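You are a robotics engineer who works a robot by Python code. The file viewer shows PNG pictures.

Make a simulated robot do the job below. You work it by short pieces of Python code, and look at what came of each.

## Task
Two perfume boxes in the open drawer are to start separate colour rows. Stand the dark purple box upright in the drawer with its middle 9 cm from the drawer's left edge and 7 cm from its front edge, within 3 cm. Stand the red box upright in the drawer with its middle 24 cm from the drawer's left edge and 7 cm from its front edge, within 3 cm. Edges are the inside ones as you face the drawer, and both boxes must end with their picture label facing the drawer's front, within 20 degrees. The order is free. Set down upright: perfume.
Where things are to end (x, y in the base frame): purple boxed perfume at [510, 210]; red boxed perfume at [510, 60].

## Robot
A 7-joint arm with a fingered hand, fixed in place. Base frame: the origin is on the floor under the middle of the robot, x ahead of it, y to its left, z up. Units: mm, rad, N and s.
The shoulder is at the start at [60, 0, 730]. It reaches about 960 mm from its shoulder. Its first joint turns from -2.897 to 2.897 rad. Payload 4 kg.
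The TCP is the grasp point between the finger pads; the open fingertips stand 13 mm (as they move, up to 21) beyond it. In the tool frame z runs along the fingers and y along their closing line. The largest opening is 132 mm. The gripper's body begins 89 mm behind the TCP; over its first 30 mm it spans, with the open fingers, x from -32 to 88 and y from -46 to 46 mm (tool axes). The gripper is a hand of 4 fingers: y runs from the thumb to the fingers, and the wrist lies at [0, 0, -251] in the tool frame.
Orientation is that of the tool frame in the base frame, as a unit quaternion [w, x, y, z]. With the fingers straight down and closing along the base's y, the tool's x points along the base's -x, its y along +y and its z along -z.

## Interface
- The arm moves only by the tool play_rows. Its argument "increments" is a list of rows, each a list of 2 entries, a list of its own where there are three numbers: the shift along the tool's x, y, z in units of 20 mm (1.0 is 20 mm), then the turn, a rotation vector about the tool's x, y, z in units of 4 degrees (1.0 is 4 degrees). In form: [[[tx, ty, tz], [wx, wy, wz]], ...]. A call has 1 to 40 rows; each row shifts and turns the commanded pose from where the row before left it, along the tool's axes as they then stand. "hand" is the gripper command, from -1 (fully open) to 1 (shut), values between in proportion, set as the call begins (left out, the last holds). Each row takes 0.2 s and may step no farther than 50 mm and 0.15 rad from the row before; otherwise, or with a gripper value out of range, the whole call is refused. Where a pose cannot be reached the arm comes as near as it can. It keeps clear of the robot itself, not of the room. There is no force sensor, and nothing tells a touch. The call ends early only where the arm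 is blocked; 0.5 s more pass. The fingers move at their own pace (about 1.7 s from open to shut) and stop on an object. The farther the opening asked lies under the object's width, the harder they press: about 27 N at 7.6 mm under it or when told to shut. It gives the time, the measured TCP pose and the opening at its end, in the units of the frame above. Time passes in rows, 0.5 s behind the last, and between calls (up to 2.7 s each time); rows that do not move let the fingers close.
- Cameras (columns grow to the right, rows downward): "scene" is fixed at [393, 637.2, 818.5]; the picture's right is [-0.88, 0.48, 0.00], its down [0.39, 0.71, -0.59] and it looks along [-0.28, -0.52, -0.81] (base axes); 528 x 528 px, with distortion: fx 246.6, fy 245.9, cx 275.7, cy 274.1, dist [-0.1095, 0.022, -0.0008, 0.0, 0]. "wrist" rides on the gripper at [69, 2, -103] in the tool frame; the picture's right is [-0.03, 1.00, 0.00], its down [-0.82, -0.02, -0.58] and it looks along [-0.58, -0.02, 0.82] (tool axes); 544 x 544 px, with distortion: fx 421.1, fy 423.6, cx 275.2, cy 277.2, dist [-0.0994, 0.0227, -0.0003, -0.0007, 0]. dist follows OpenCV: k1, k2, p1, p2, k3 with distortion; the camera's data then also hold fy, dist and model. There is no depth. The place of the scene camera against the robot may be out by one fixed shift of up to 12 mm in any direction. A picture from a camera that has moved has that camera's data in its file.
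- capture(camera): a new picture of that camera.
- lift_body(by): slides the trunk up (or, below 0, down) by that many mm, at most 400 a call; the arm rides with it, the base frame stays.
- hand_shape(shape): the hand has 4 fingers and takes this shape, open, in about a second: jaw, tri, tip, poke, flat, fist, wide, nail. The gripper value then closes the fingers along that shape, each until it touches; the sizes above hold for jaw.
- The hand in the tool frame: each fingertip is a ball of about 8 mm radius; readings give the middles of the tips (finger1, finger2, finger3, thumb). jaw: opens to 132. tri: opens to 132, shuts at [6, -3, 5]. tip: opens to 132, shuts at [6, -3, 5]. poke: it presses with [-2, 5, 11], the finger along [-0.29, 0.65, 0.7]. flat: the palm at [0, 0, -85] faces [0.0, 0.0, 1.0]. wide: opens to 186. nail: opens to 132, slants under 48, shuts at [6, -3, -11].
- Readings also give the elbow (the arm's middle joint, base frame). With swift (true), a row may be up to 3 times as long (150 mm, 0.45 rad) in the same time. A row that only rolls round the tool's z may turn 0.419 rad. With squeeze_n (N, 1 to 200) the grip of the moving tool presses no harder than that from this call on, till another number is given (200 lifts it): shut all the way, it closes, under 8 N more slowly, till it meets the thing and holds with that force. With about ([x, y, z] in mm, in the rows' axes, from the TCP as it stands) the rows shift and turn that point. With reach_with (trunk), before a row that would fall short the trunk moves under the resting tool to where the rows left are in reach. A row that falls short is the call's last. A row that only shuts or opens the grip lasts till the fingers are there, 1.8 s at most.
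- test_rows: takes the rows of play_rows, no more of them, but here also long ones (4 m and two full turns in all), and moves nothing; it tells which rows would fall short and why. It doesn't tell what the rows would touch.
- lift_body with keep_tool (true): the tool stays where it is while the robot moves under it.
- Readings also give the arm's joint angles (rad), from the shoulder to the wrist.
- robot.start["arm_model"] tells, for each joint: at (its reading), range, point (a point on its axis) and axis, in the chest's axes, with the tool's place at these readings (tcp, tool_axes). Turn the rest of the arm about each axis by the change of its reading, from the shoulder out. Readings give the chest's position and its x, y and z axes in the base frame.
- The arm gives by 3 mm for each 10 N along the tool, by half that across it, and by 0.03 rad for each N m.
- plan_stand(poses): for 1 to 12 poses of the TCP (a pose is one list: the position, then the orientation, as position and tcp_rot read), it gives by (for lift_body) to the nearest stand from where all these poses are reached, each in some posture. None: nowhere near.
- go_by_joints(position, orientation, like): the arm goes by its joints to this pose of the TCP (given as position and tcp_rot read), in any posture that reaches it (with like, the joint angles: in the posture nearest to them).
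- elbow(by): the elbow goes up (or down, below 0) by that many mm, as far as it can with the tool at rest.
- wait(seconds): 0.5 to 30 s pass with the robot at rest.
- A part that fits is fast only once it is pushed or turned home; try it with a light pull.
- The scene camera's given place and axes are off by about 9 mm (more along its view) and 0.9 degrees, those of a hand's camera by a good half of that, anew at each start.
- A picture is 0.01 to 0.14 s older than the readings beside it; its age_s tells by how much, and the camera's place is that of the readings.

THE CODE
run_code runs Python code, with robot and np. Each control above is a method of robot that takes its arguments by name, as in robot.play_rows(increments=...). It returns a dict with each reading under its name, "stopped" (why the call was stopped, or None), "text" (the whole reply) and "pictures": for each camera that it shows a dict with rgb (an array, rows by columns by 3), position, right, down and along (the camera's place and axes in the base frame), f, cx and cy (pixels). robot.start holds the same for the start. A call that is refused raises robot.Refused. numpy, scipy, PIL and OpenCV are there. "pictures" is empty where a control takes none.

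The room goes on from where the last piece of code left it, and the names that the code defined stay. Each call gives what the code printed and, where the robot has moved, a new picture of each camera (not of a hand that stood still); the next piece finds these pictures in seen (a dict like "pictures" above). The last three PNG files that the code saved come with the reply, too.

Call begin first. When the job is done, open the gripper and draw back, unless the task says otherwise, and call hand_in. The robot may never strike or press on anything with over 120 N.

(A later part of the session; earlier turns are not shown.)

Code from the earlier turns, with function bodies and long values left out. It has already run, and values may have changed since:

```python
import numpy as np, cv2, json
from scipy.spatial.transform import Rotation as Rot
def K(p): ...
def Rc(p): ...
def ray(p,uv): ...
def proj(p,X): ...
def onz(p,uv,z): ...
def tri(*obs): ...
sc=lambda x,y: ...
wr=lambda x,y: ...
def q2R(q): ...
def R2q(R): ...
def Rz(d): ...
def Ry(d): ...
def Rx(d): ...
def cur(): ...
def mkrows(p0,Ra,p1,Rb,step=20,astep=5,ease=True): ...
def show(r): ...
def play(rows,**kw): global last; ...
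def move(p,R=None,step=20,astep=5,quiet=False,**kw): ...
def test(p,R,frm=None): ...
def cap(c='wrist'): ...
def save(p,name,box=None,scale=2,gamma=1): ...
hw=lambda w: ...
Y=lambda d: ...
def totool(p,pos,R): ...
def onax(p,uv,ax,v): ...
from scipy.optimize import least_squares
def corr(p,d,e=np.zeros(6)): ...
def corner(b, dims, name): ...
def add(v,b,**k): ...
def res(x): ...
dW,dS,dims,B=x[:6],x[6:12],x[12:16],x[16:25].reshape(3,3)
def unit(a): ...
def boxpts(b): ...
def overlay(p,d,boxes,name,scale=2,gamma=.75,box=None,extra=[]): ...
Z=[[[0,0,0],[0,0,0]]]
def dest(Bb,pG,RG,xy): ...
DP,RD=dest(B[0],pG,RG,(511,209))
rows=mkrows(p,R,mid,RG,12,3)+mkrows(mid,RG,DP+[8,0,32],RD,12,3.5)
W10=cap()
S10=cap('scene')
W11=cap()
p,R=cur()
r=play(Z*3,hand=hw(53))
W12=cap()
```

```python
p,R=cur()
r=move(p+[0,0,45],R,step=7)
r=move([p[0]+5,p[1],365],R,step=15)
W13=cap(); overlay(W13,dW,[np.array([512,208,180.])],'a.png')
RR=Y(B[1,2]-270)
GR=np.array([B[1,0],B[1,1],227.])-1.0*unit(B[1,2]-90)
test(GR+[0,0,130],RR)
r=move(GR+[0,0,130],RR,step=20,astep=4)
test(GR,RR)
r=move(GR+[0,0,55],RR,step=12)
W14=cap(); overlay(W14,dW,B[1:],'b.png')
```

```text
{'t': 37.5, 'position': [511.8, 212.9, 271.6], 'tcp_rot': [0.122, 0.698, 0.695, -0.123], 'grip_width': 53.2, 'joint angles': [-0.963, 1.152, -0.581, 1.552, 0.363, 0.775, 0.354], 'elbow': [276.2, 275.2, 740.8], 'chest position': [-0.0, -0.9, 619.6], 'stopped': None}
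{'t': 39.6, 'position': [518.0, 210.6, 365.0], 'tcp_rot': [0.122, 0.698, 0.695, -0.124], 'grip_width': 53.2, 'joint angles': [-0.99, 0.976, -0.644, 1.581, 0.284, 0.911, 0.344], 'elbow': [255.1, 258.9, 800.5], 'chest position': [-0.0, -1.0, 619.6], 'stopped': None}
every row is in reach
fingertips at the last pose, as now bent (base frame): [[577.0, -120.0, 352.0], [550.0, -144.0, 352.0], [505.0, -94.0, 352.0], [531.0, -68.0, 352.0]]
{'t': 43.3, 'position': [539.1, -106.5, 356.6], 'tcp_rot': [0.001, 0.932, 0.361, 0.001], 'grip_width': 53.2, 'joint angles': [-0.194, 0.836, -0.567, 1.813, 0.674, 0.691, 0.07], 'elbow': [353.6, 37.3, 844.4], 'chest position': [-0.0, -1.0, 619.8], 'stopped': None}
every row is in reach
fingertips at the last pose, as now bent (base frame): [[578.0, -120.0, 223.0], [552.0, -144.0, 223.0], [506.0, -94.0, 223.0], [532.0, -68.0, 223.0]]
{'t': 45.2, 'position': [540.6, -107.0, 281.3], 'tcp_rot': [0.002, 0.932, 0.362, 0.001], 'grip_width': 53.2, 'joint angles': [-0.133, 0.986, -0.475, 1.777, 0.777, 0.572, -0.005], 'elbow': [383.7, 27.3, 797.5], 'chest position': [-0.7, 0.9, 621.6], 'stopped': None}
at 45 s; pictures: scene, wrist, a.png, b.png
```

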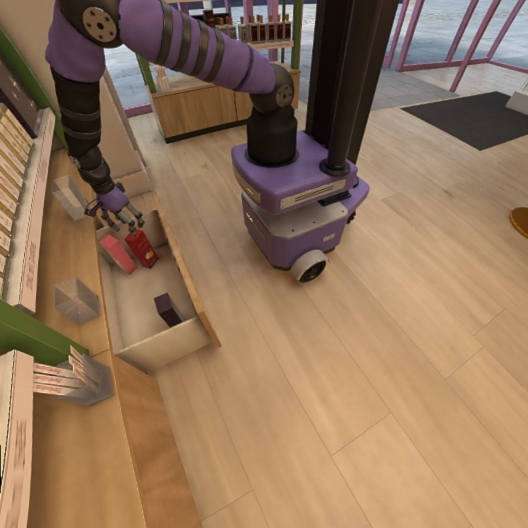

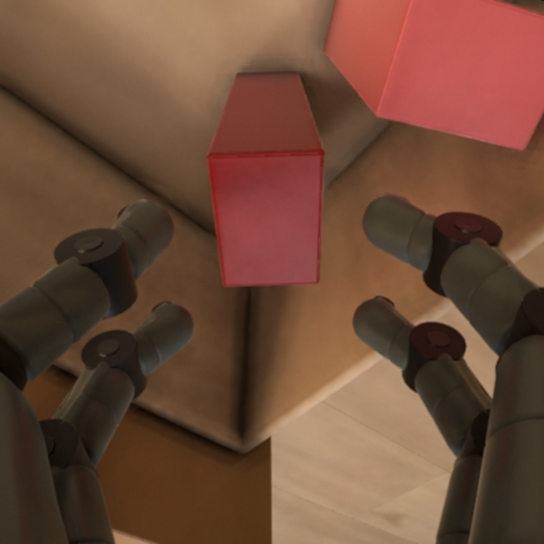

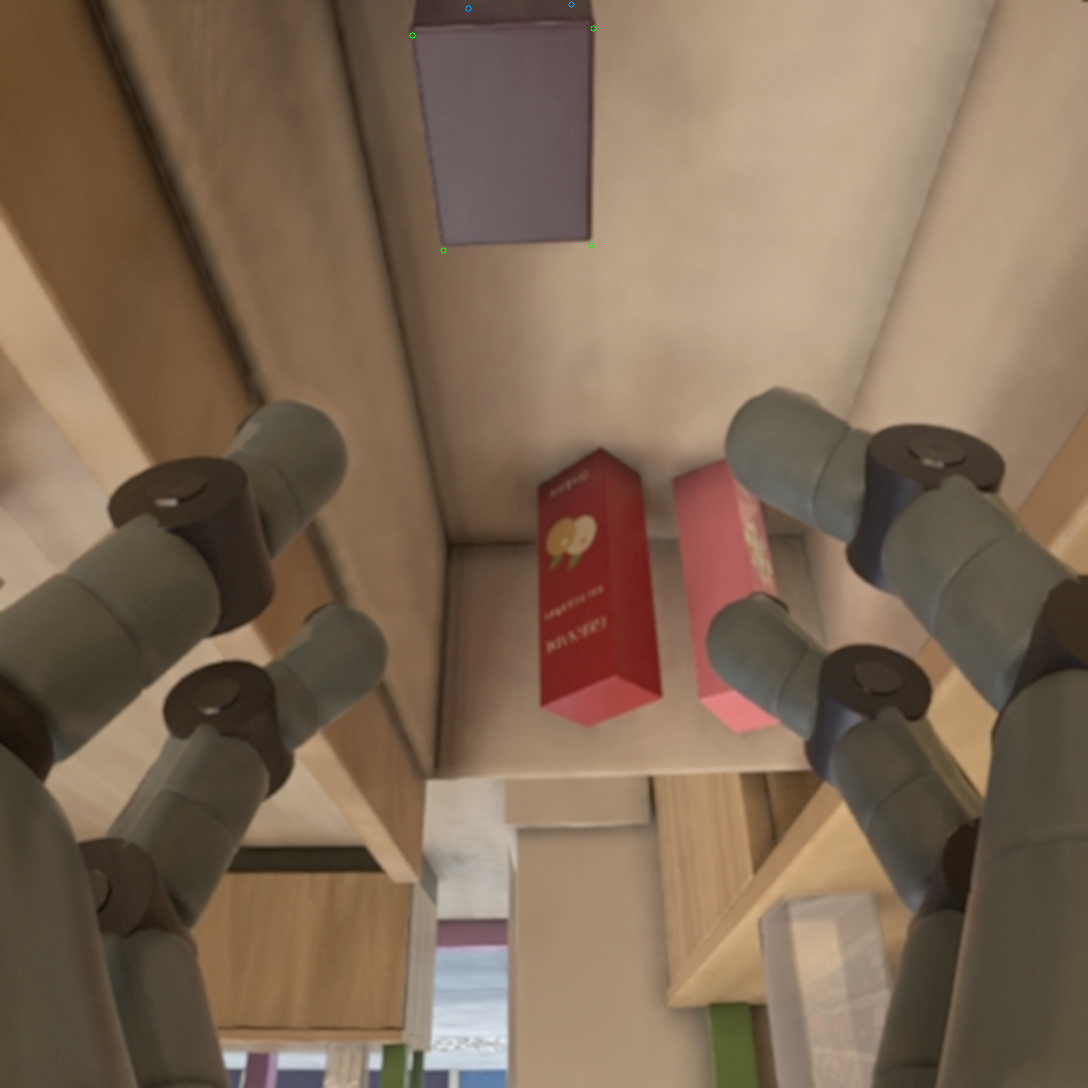

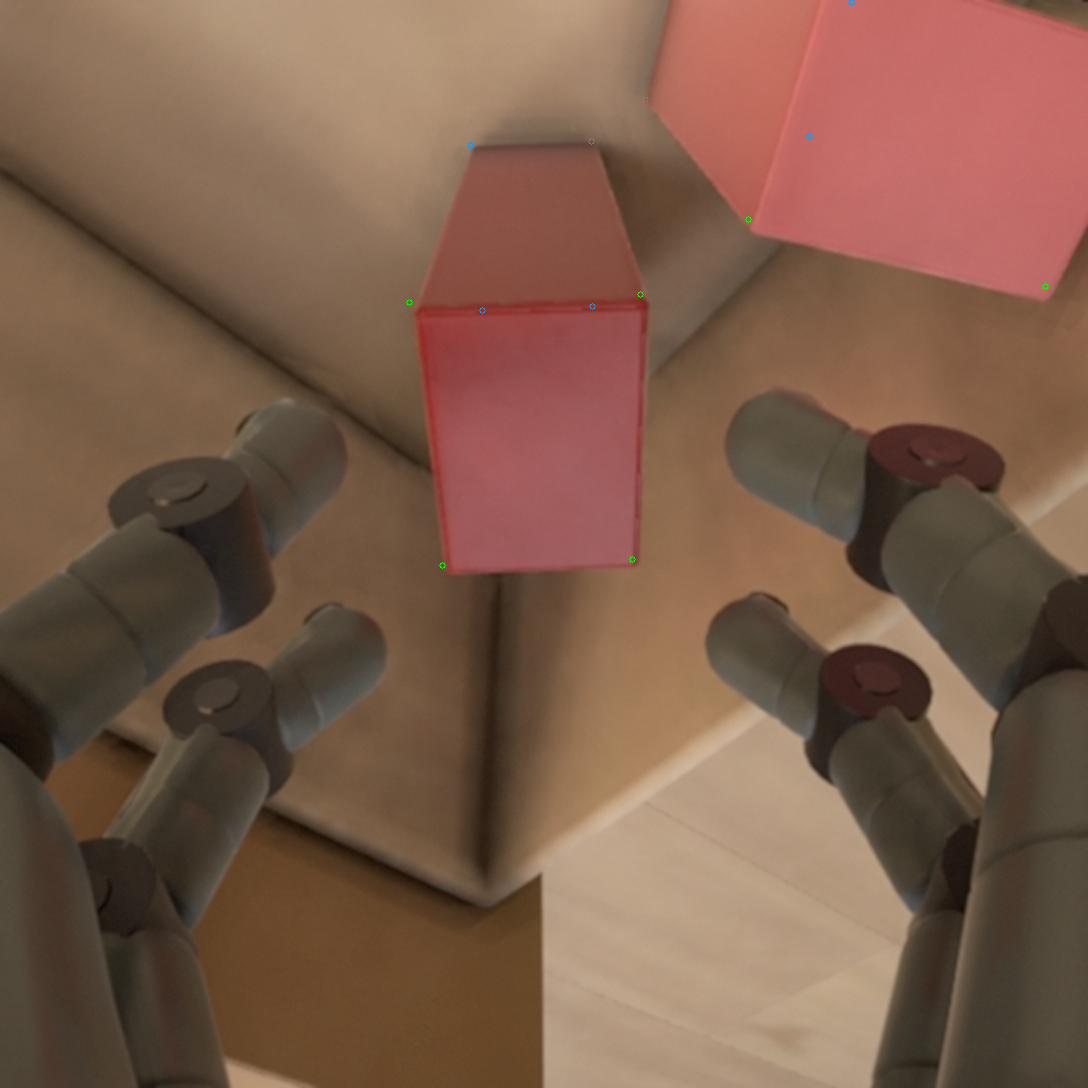

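```python
p,R=cur()
r=move(p+[0,0,-30],R,step=7)
W15=cap(); overlay(W15,dW,B[1:],'a.png')
p,R=cur()
r=move([p[0],p[1],229],R,step=5); print(r['fingertips'])
W16=cap(); overlay(W16,dW,B[1:],'b.png')
```

```text
{'t': 46.7, 'position': [541.9, -106.3, 252.4], 'tcp_rot': [0.002, 0.932, 0.362, 0.001], 'grip_width': 53.2, 'joint angles': [-0.105, 1.049, -0.435, 1.747, 0.801, 0.529, -0.021], 'elbow': [397.5, 21.3, 779.3], 'chest position': [-0.7, 0.9, 621.6], 'stopped': None}
{'t': 48.3, 'position': [541.9, -106.9, 229.9], 'tcp_rot': [0.002, 0.932, 0.362, 0.001], 'grip_width': 53.2, 'joint angles': [-0.08, 1.094, -0.401, 1.728, 0.819, 0.492, -0.037], 'elbow': [406.4, 12.5, 760.0], 'chest position': [-0.7, 0.9, 621.6], 'stopped': None}
[[17.3, 33.5, 4.8], [-17.5, 33.6, 5.0], [-18.5, -33.6, 5.0], [18.0, -35.4, 4.7]]
at 48 s; pictures: scene, wrist, a.png, b.png
```

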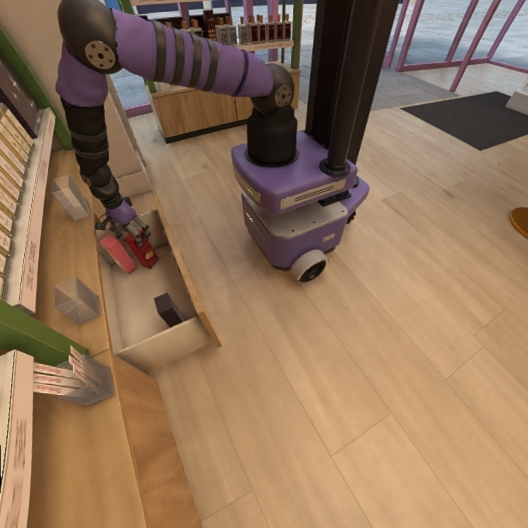

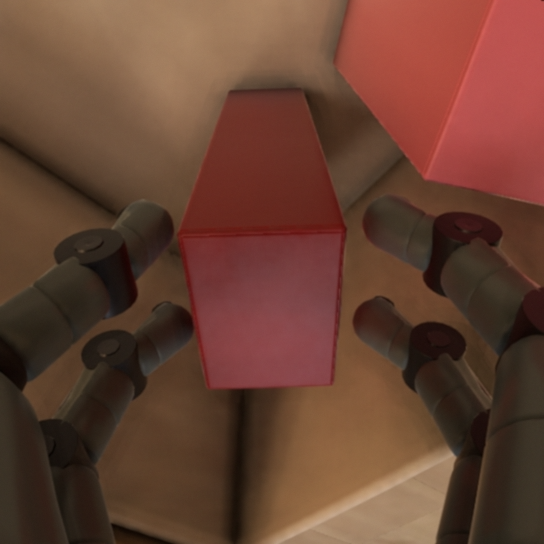

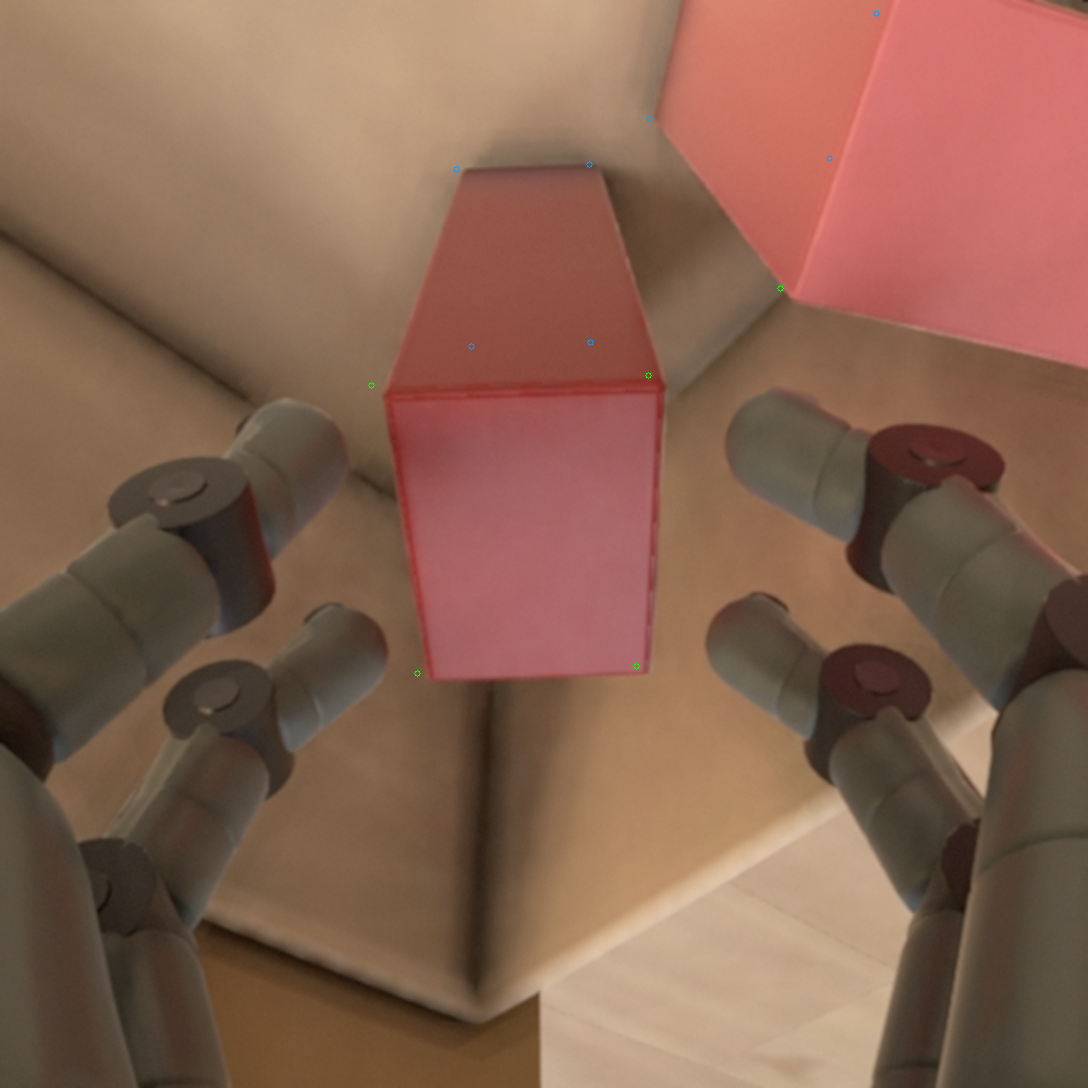

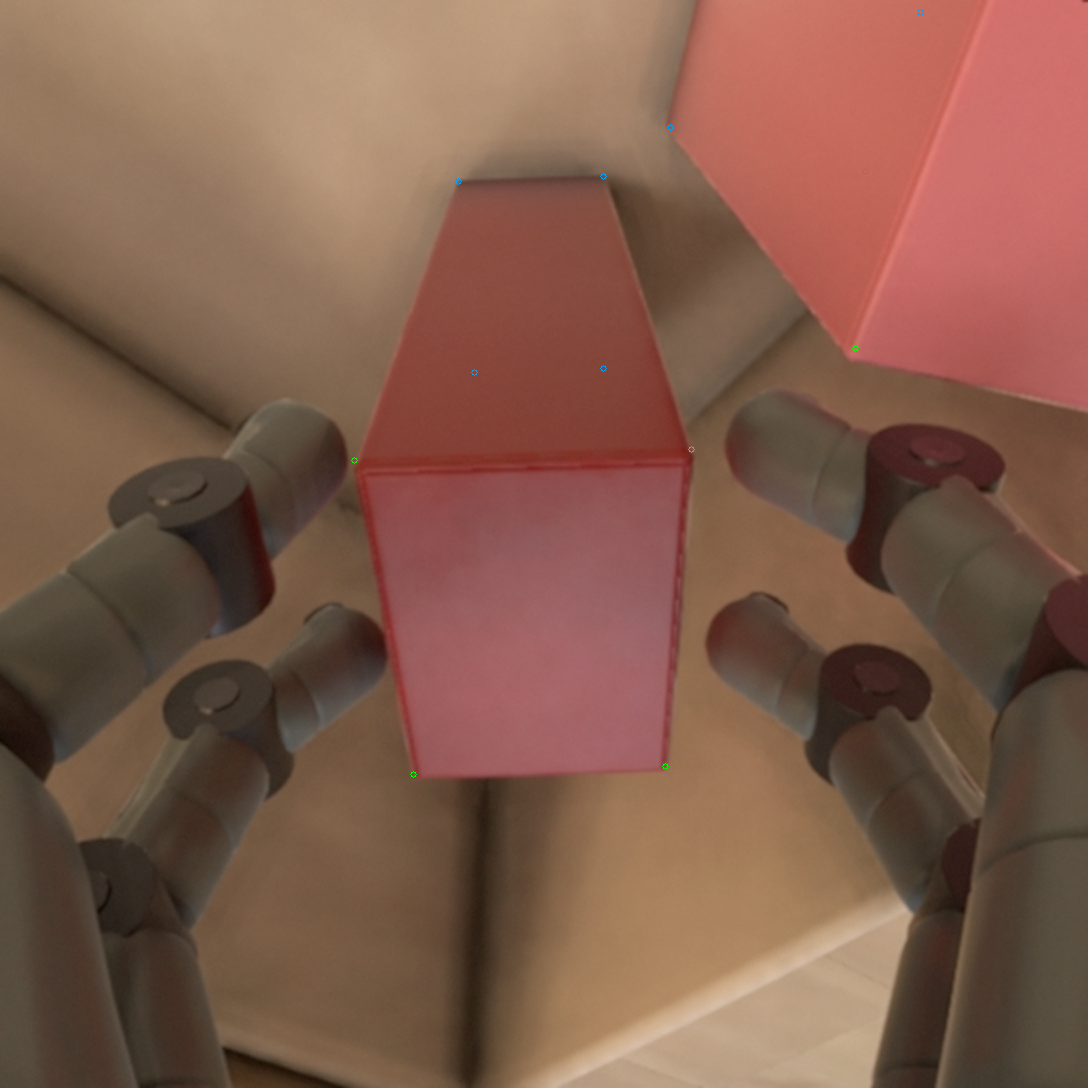

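```python
r=play([[[0,-1.1/20,0],[0,0,0]]])
r=play(Z*3,hand=1,squeeze_n=18); show(r); print(r['fingertips'])
pG2,RG2=cur()
W17=cap(); overlay(W17,dW,B[1:],'a.png')
r=move(pG2+[0,0,30],RG2,step=5); print(r['fingertips'])
W18=cap(); overlay(W18,dW,B[2:],'b.png')
```

```text
{'t': 50.4, 'position': [541.5, -106.7, 227.7], 'tcp_rot': [0.002, 0.932, 0.362, 0.001], 'grip_width': 35.8, 'joint angles': [-0.08, 1.094, -0.4, 1.73, 0.82, 0.489, -0.04], 'elbow': [404.8, 15.4, 760.8], 'chest position': [-0.7, 0.9, 621.6], 'stopped': None}
[[17.6, 25.5, 4.5], [-18.4, 25.3, 4.9], [-17.5, -24.8, 5.2], [17.9, -25.2, 5.1]]
{'t': 52.1, 'position': [540.6, -107.0, 259.1], 'tcp_rot': [0.002, 0.932, 0.362, 0.001], 'grip_width': 35.8, 'joint angles': [-0.106, 1.031, -0.435, 1.759, 0.789, 0.531, -0.014], 'elbow': [393.7, 17.9, 781.4], 'chest position': [-0.6, 0.9, 621.6], 'stopped': None}
[[17.6, 25.5, 4.5], [-18.4, 25.3, 4.9], [-17.5, -24.8, 5.2], [17.9, -25.2, 5.1]]
at 52 s; pictures: scene, wrist, a.png, b.png
```

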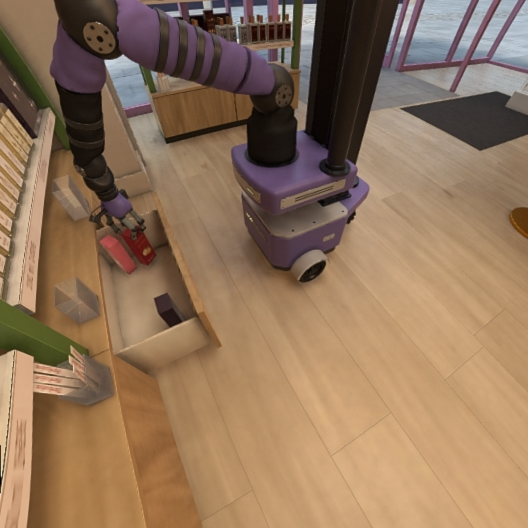

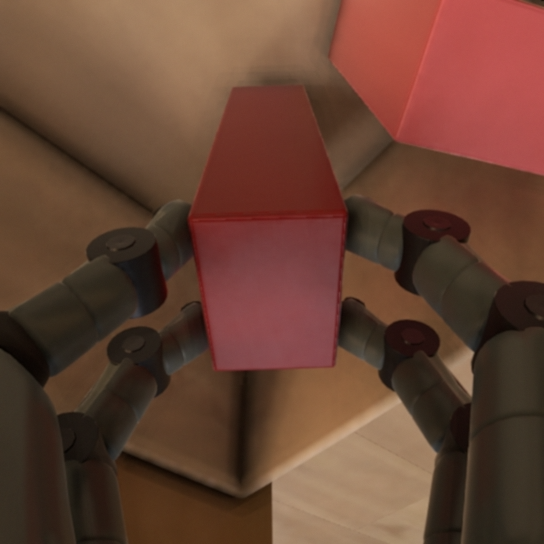

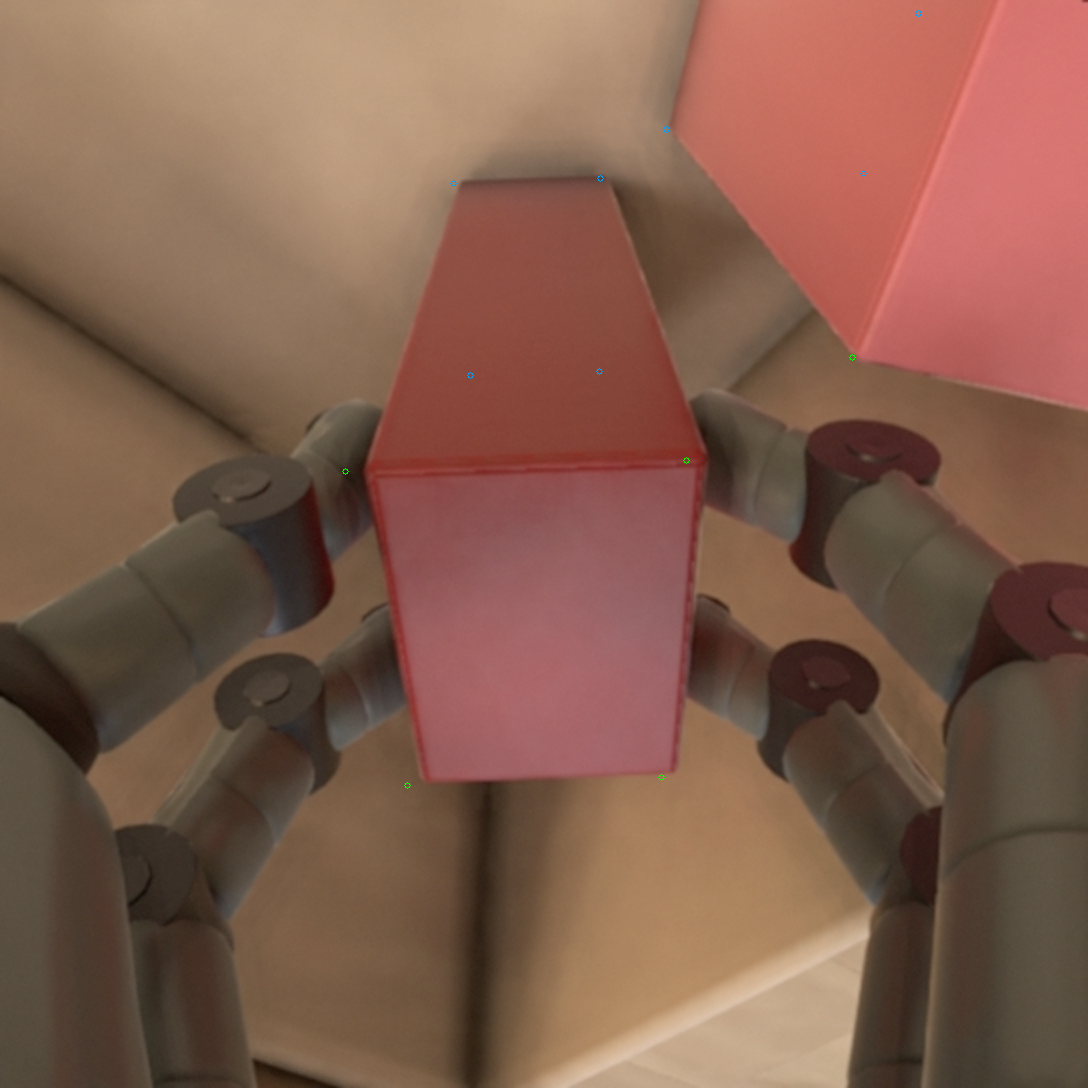

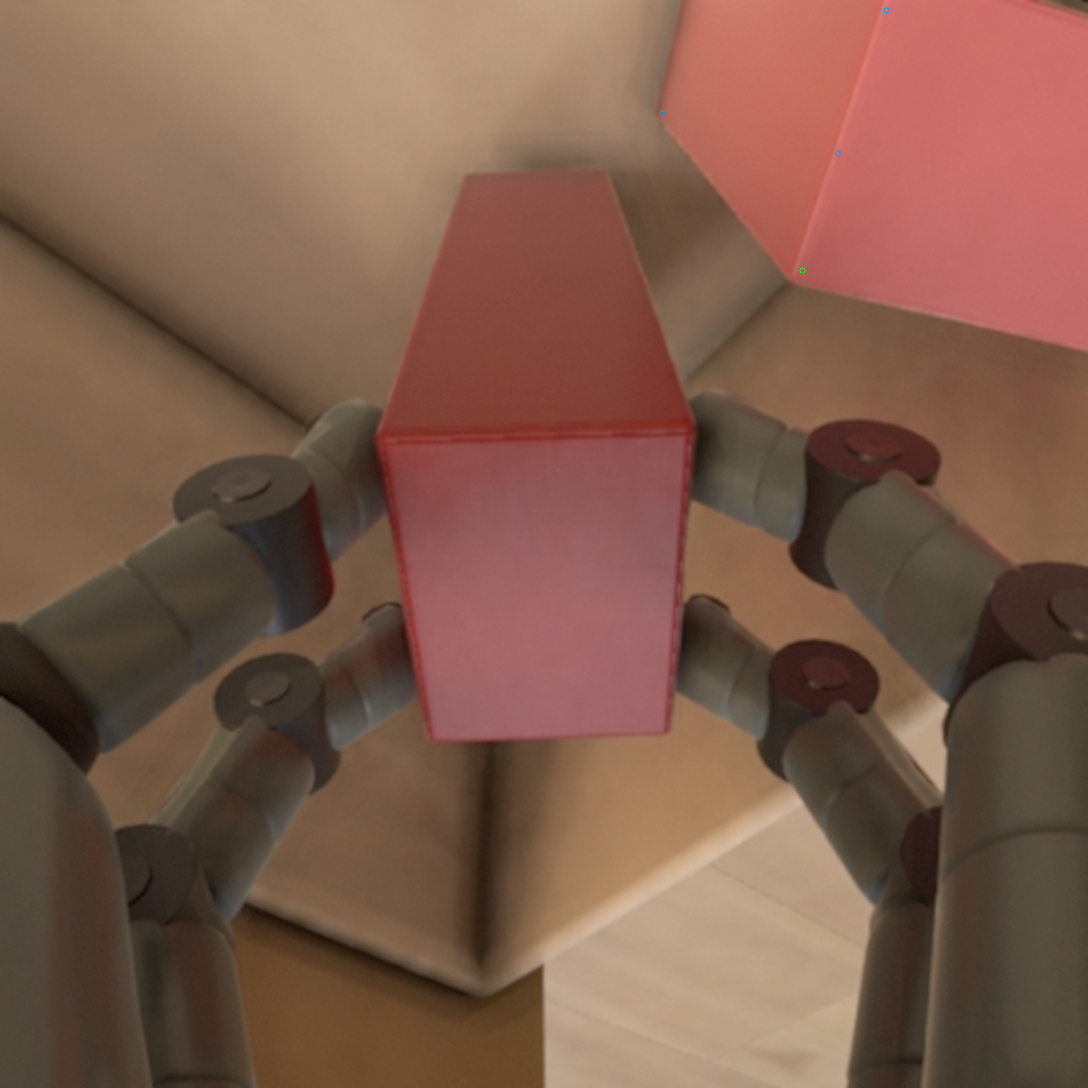

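```python
r=play(Z*1,hand=1,squeeze_n=27); show(r); print(r['fingertips'])
W19=cap(); overlay(W19,dW,B[2:],'a.png')
def fitbox(p,pts,b0,z0=0):
    c=corr(p,dW)
    def X(x,n):
        ctr=np.array([b0[0],b0[1],dims[3]+dims[2]])
        return ctr+x[:3]+Rot.from_rotvec(x[3:]).apply(corner(b0,dims,n)-ctr)
    f=least_squares(lambda x:np.concatenate([proj(c,X(x,n))[0]-wr(*uv) for n,uv in pts.items()]),np.r_[0,0,z0,0,0,0.])
    print('shift',f.x[:3],'rot deg',np.degrees(f.x[3:]),'rms',np.sqrt(np.mean(f.fun**2))); return f.x
print(W17['position'],W18['position'],W19['position'])
fitbox(W17,dict(t3=(365,470),t4=(707,459),t2=(422,782),t1=(678,772),b3=(461,182),b4=(609,177)),B[1])
fitbox(W18,dict(t3=(377,436),t4=(696,426),t2=(428,742),t1=(671,733),b3=(465,175),b4=(607,170)),B[1],20)
```

```text
{'t': 52.6, 'position': [540.5, -107.1, 259.0], 'tcp_rot': [0.002, 0.932, 0.362, 0.001], 'grip_width': 35.7, 'joint angles': [-0.106, 1.031, -0.435, 1.759, 0.789, 0.531, -0.014], 'elbow': [394.0, 19.5, 779.9], 'chest position': [-0.6, 0.9, 621.6], 'stopped': None}
[[17.6, 25.5, 4.5], [-18.4, 25.3, 4.9], [-18.8, -24.0, 5.0], [18.3, -25.6, 4.3]]
[594.9 -61.  330.1] [593.1 -59.  360.8] [593.1 -59.1 360.6]
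shift [ 1.531 -1.858 -0.467] rot deg [ 0.167 -0.094  0.091] rms 0.5088183241487638
shift [-0.16   0.191 22.138] rot deg [ 0.195 -0.168  0.121] rms 0.25901732898609653
at 53 s; pictures: scene, wrist, a.png
```

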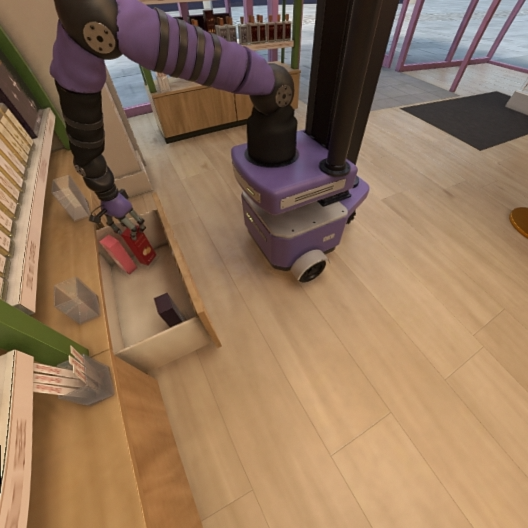

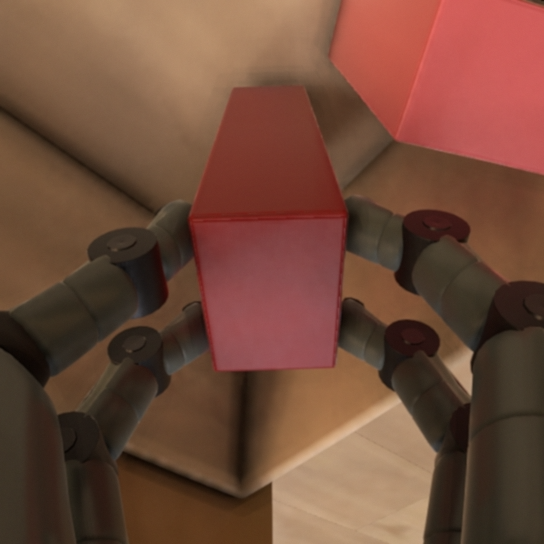

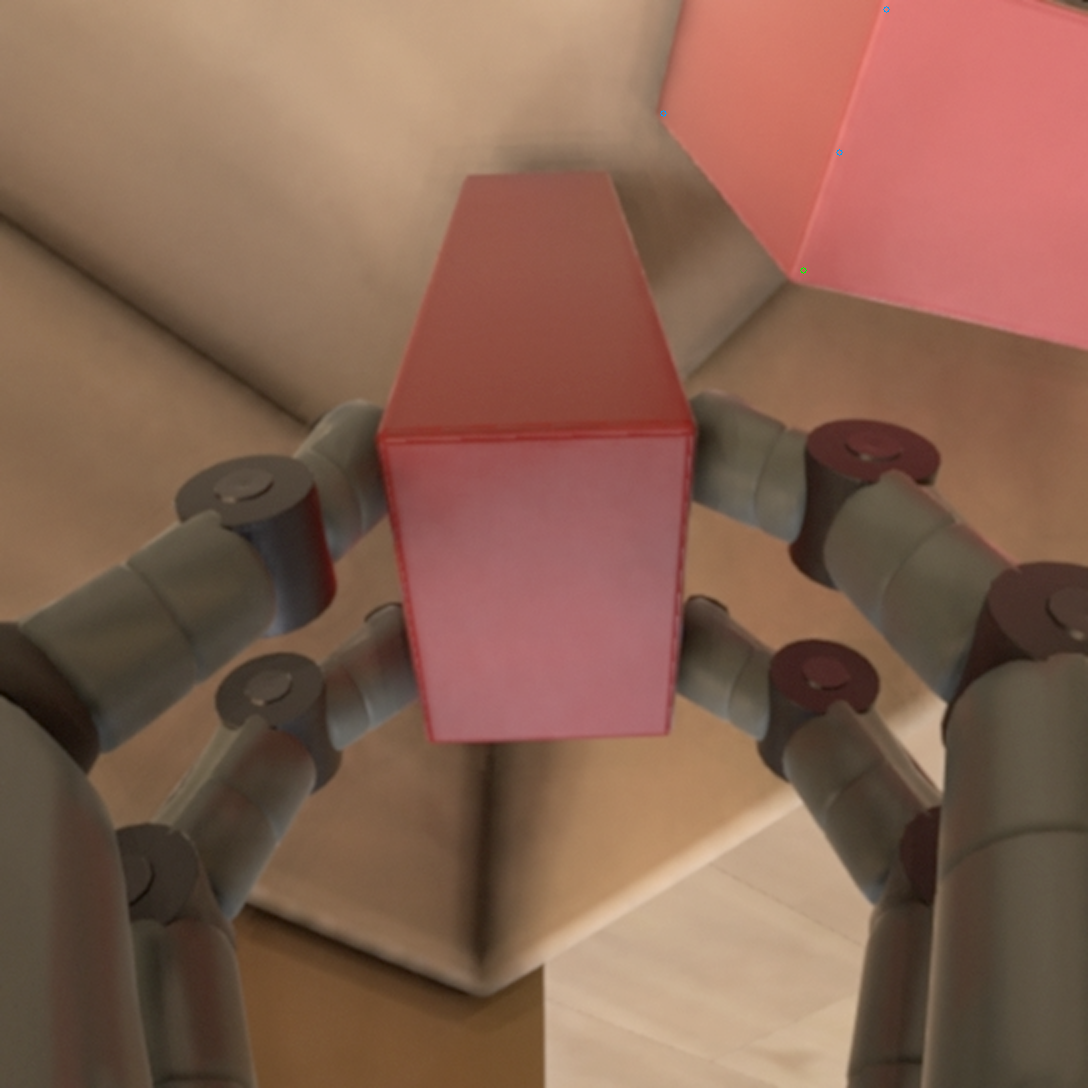

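```python
p,R=cur()
pG2s=np.array([p[0],p[1],p[2]-22.1])
Bn=B[1].copy()
DR,RDR=dest(Bn,pG2s,R,(511,60)); print(DR)
mid=np.array([524,-50,DR[2]+13])
r=move(mid,R,step=8)
W20=cap(); overlay(W20,dW,[],'a.png')
d=W20['rgb'].astype(int)
print(robot.test_rows(increments=mkrows(*cur(),DR+[3,0,13],RDR,9,3))['text'])
```

```text
[511.368  58.305 236.9  ]
{'t': 54.8, 'position': [524.2, -49.3, 250.4], 'tcp_rot': [0.002, 0.932, 0.362, 0.001], 'grip_width': 35.7, 'joint angles': [-0.209, 1.011, -0.407, 1.855, 0.853, 0.456, 0.016], 'elbow': [387.7, 53.5, 790.1], 'chest position': [-0.3, -0.8, 620.4], 'stopped': None}
every row is in reach
fingertips at the last pose, as now bent (base frame): [[539.0, 77.0, 245.0], [539.0, 41.0, 245.0], [490.0, 41.0, 245.0], [490.0, 77.0, 246.0]]
at 55 s; pictures: scene, wrist, a.png
```

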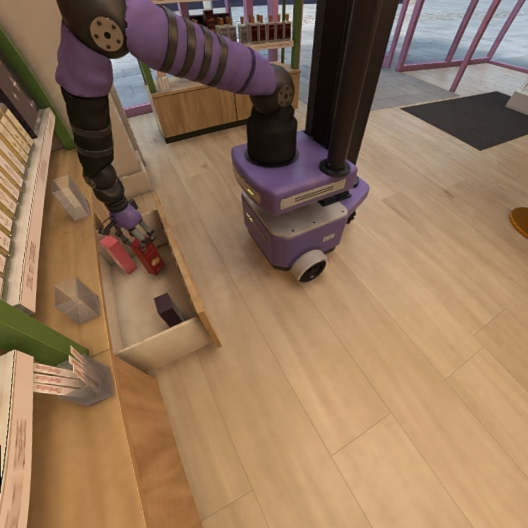

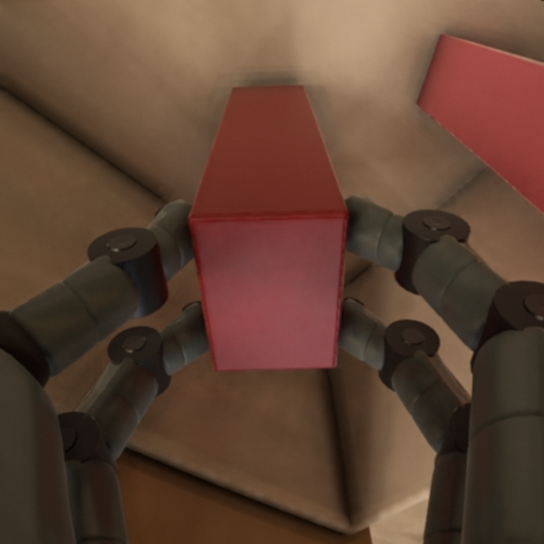

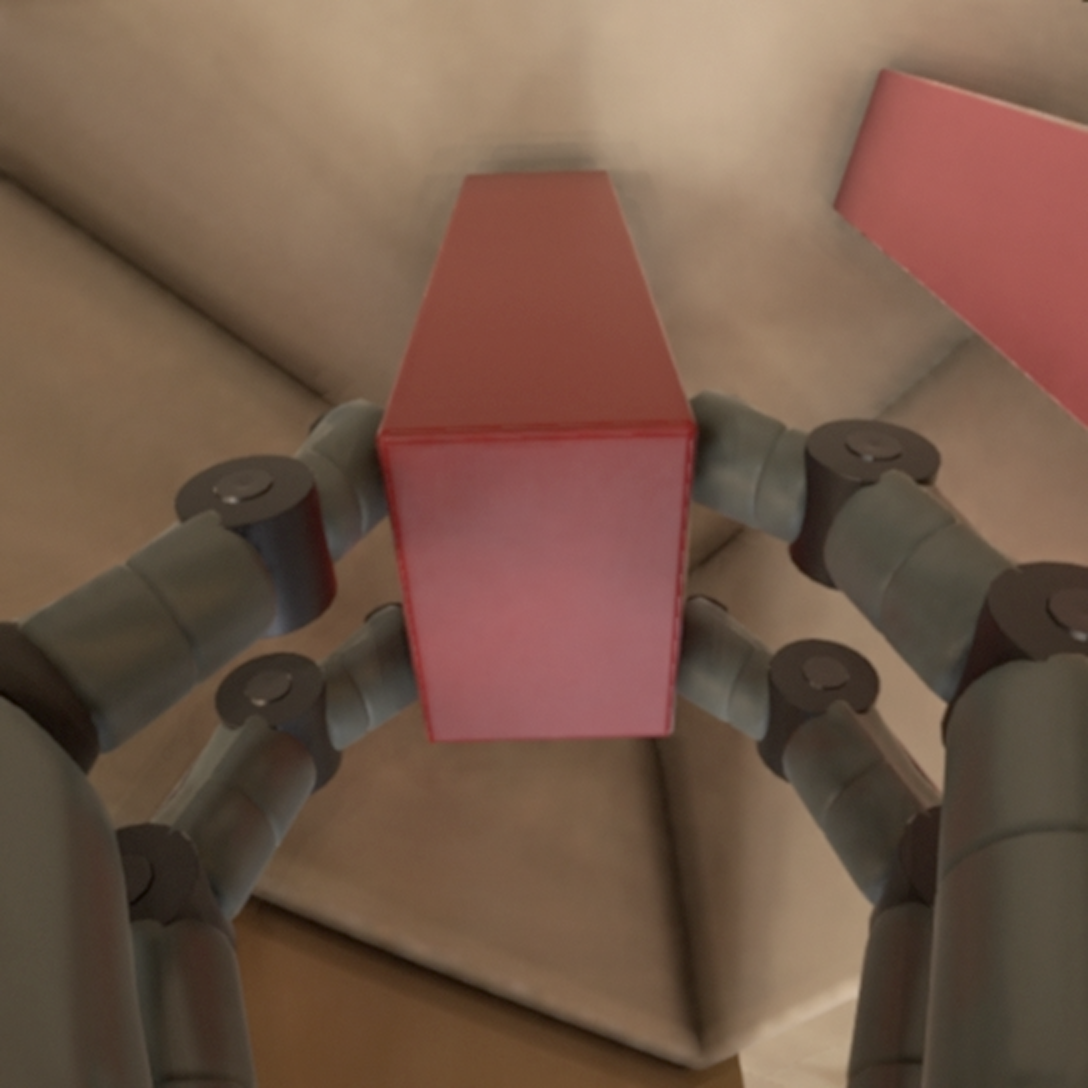

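```python
r=move(DR+[1,0,13],RDR,step=9,astep=3)
W21=cap(); overlay(W21,dW,[],'a.png')
p,R=cur()
r=move([p[0],p[1],DR[2]+3],R,step=3)
p,R=cur()
r=move([p[0],p[1],DR[2]-1],R,step=1.5)
W22=cap(); overlay(W22,dW,[np.array([511,60,180.])],'b.png')
```

```text
{'t': 58.5, 'position': [511.6, 59.5, 248.8], 'tcp_rot': [-0.001, 0.707, 0.708, -0.002], 'grip_width': 35.8, 'joint angles': [-0.319, 0.965, -0.237, 1.89, 0.583, 0.358, -0.374], 'elbow': [371.3, 92.7, 801.2], 'chest position': [-0.3, -0.8, 620.4], 'stopped': None}
{'t': 59.7, 'position': [512.8, 59.8, 241.7], 'tcp_rot': [-0.001, 0.707, 0.707, -0.002], 'grip_width': 35.8, 'joint angles': [-0.309, 0.986, -0.227, 1.88, 0.586, 0.344, -0.377], 'elbow': [372.6, 92.7, 792.3], 'chest position': [-0.3, -0.8, 620.4], 'stopped': None}
{'t': 61.1, 'position': [512.5, 58.4, 236.4], 'tcp_rot': [-0.001, 0.707, 0.707, -0.002], 'grip_width': 35.8, 'joint angles': [-0.305, 0.997, -0.222, 1.876, 0.588, 0.337, -0.379], 'elbow': [377.5, 92.3, 790.0], 'chest position': [-0.4, -0.8, 620.4], 'stopped': None}
at 61 s; pictures: scene, wrist, a.png, b.png
```

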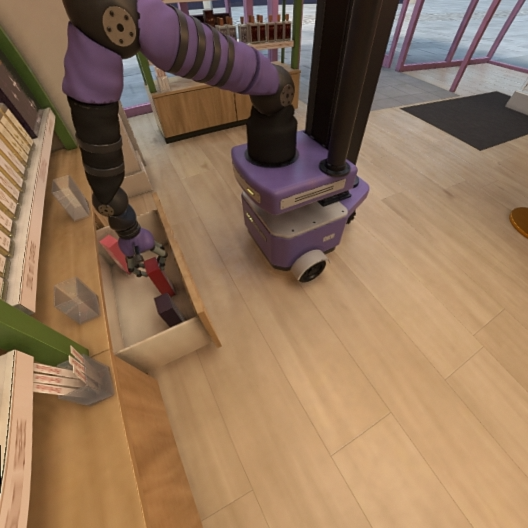

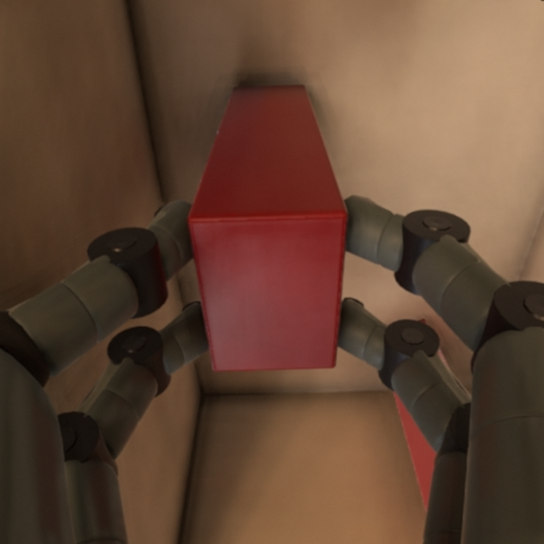

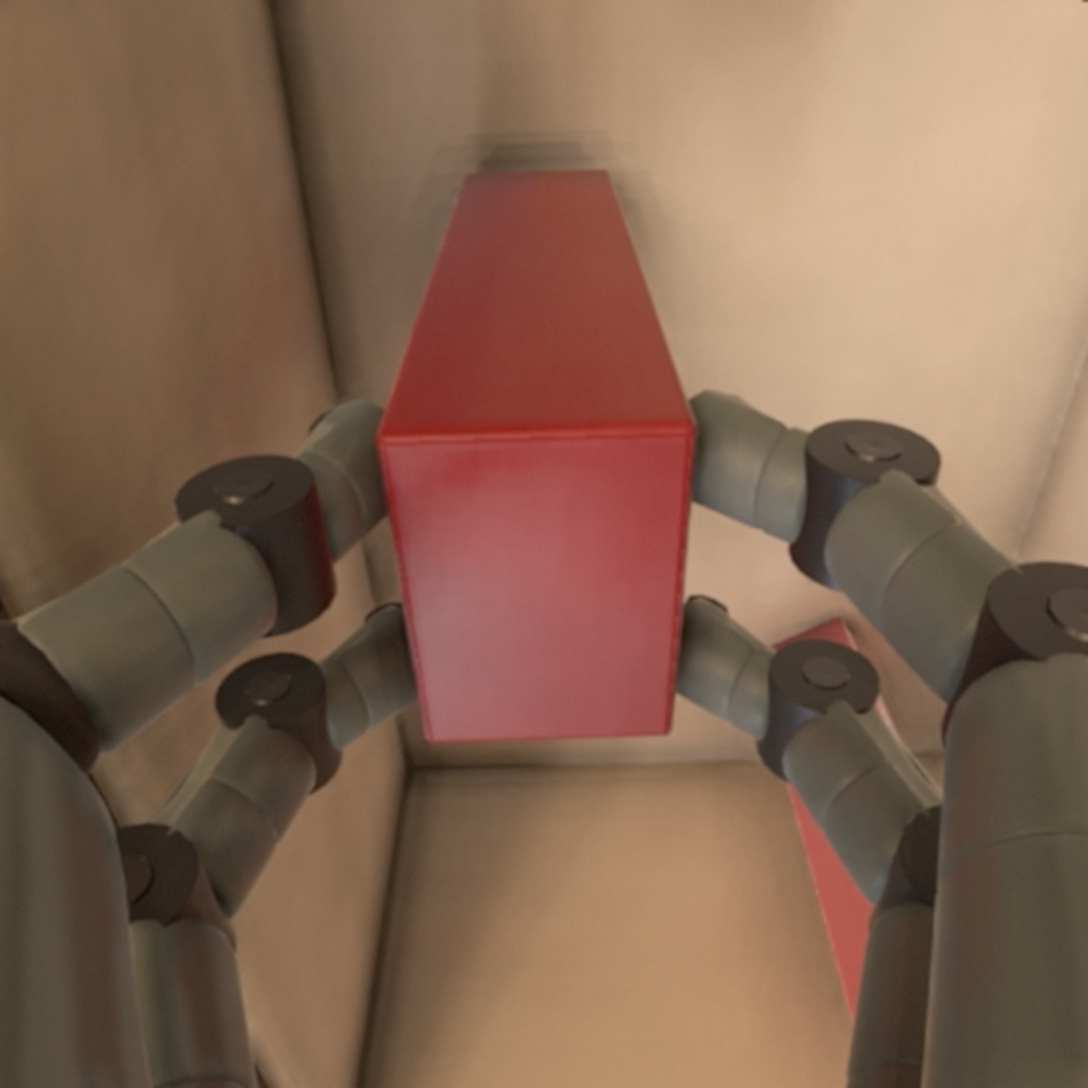

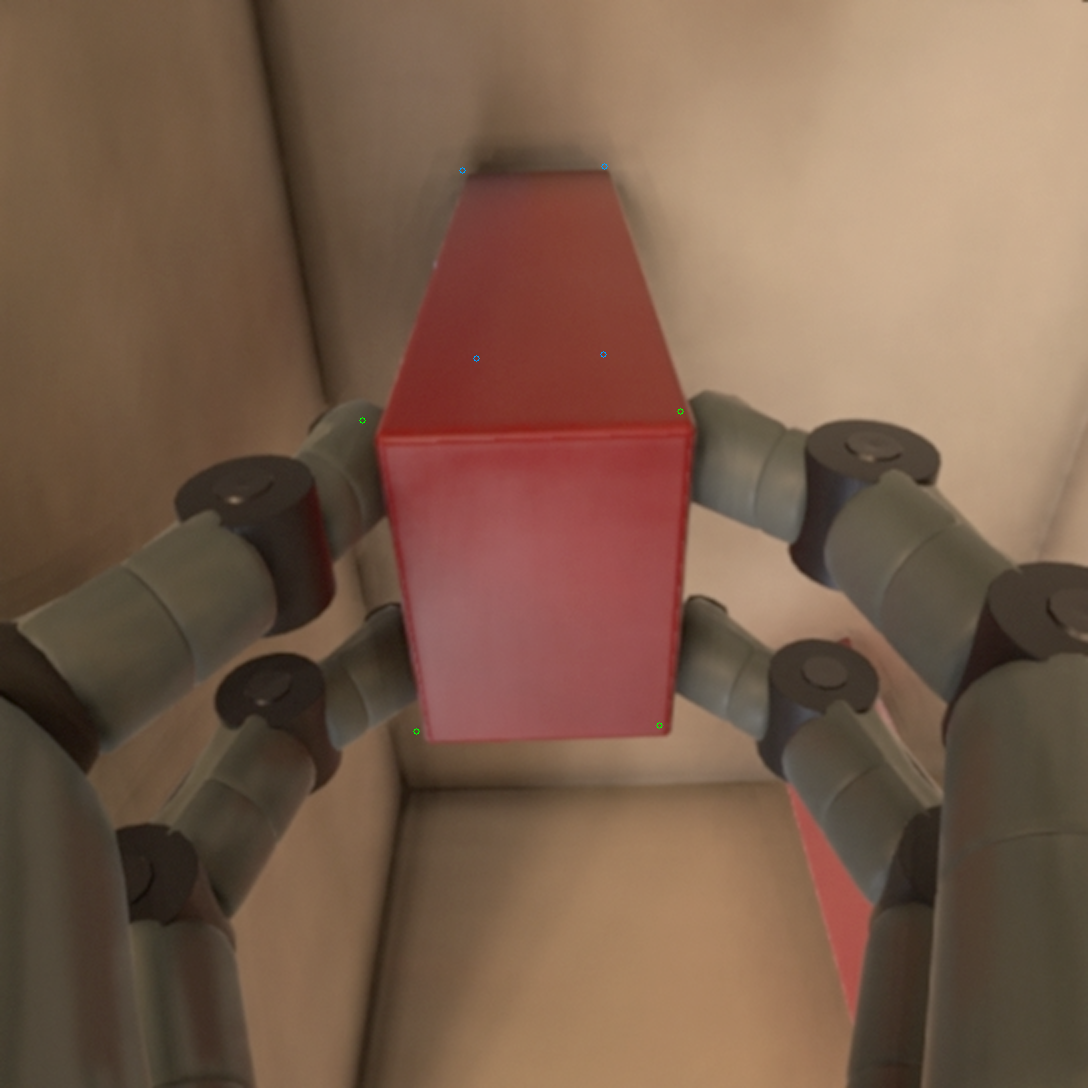

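```python
p,R=cur()
r=move(p+[0,0,-.5],R,step=1)
r=play(Z*3,hand=hw(54)); show(r)
W23=cap(); overlay(W23,dW,[np.array([512,58,180.])],'a.png')
if r['grip_width']>50:
    p,R=cur()
    r=move(p+[0,0,35],R,step=6)
    r=move([p[0],p[1],400],R,step=18)
    W24=cap(); overlay(W24,dW,[np.array([512,58,180.]),B[2]],'b.png')
```

```text
{'t': 61.8, 'position': [512.5, 58.4, 236.2], 'tcp_rot': [-0.001, 0.707, 0.707, -0.002], 'grip_width': 36.1, 'joint angles': [-0.305, 0.997, -0.22, 1.876, 0.588, 0.335, -0.379], 'elbow': [377.5, 92.3, 790.0], 'chest position': [-0.5, -0.8, 620.4], 'stopped': None}
{'t': 63.3, 'position': [512.4, 58.6, 234.5], 'tcp_rot': [-0.001, 0.707, 0.707, -0.002], 'grip_width': 54.9, 'joint angles': [-0.304, 1.002, -0.22, 1.873, 0.588, 0.335, -0.379], 'elbow': [378.6, 92.2, 788.5], 'chest position': [-0.4, -0.8, 620.4], 'stopped': None}
{'t': 65.0, 'position': [512.5, 58.1, 269.2], 'tcp_rot': [-0.001, 0.707, 0.707, -0.002], 'grip_width': 54.8, 'joint angles': [-0.333, 0.918, -0.26, 1.906, 0.562, 0.391, -0.354], 'elbow': [362.8, 93.7, 815.3], 'chest position': [-0.4, -0.8, 620.4], 'stopped': None}
{'t': 67.3, 'position': [511.0, 58.4, 399.0], 'tcp_rot': [-0.001, 0.707, 0.707, -0.002], 'grip_width': 54.8, 'joint angles': [-0.469, 0.644, -0.438, 1.944, 0.433, 0.648, -0.243], 'elbow': [288.4, 98.1, 895.1], 'chest position': [-0.0, -0.5, 620.9], 'stopped': None}
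at 67 s; pictures: scene, wrist, a.png, b.png
```

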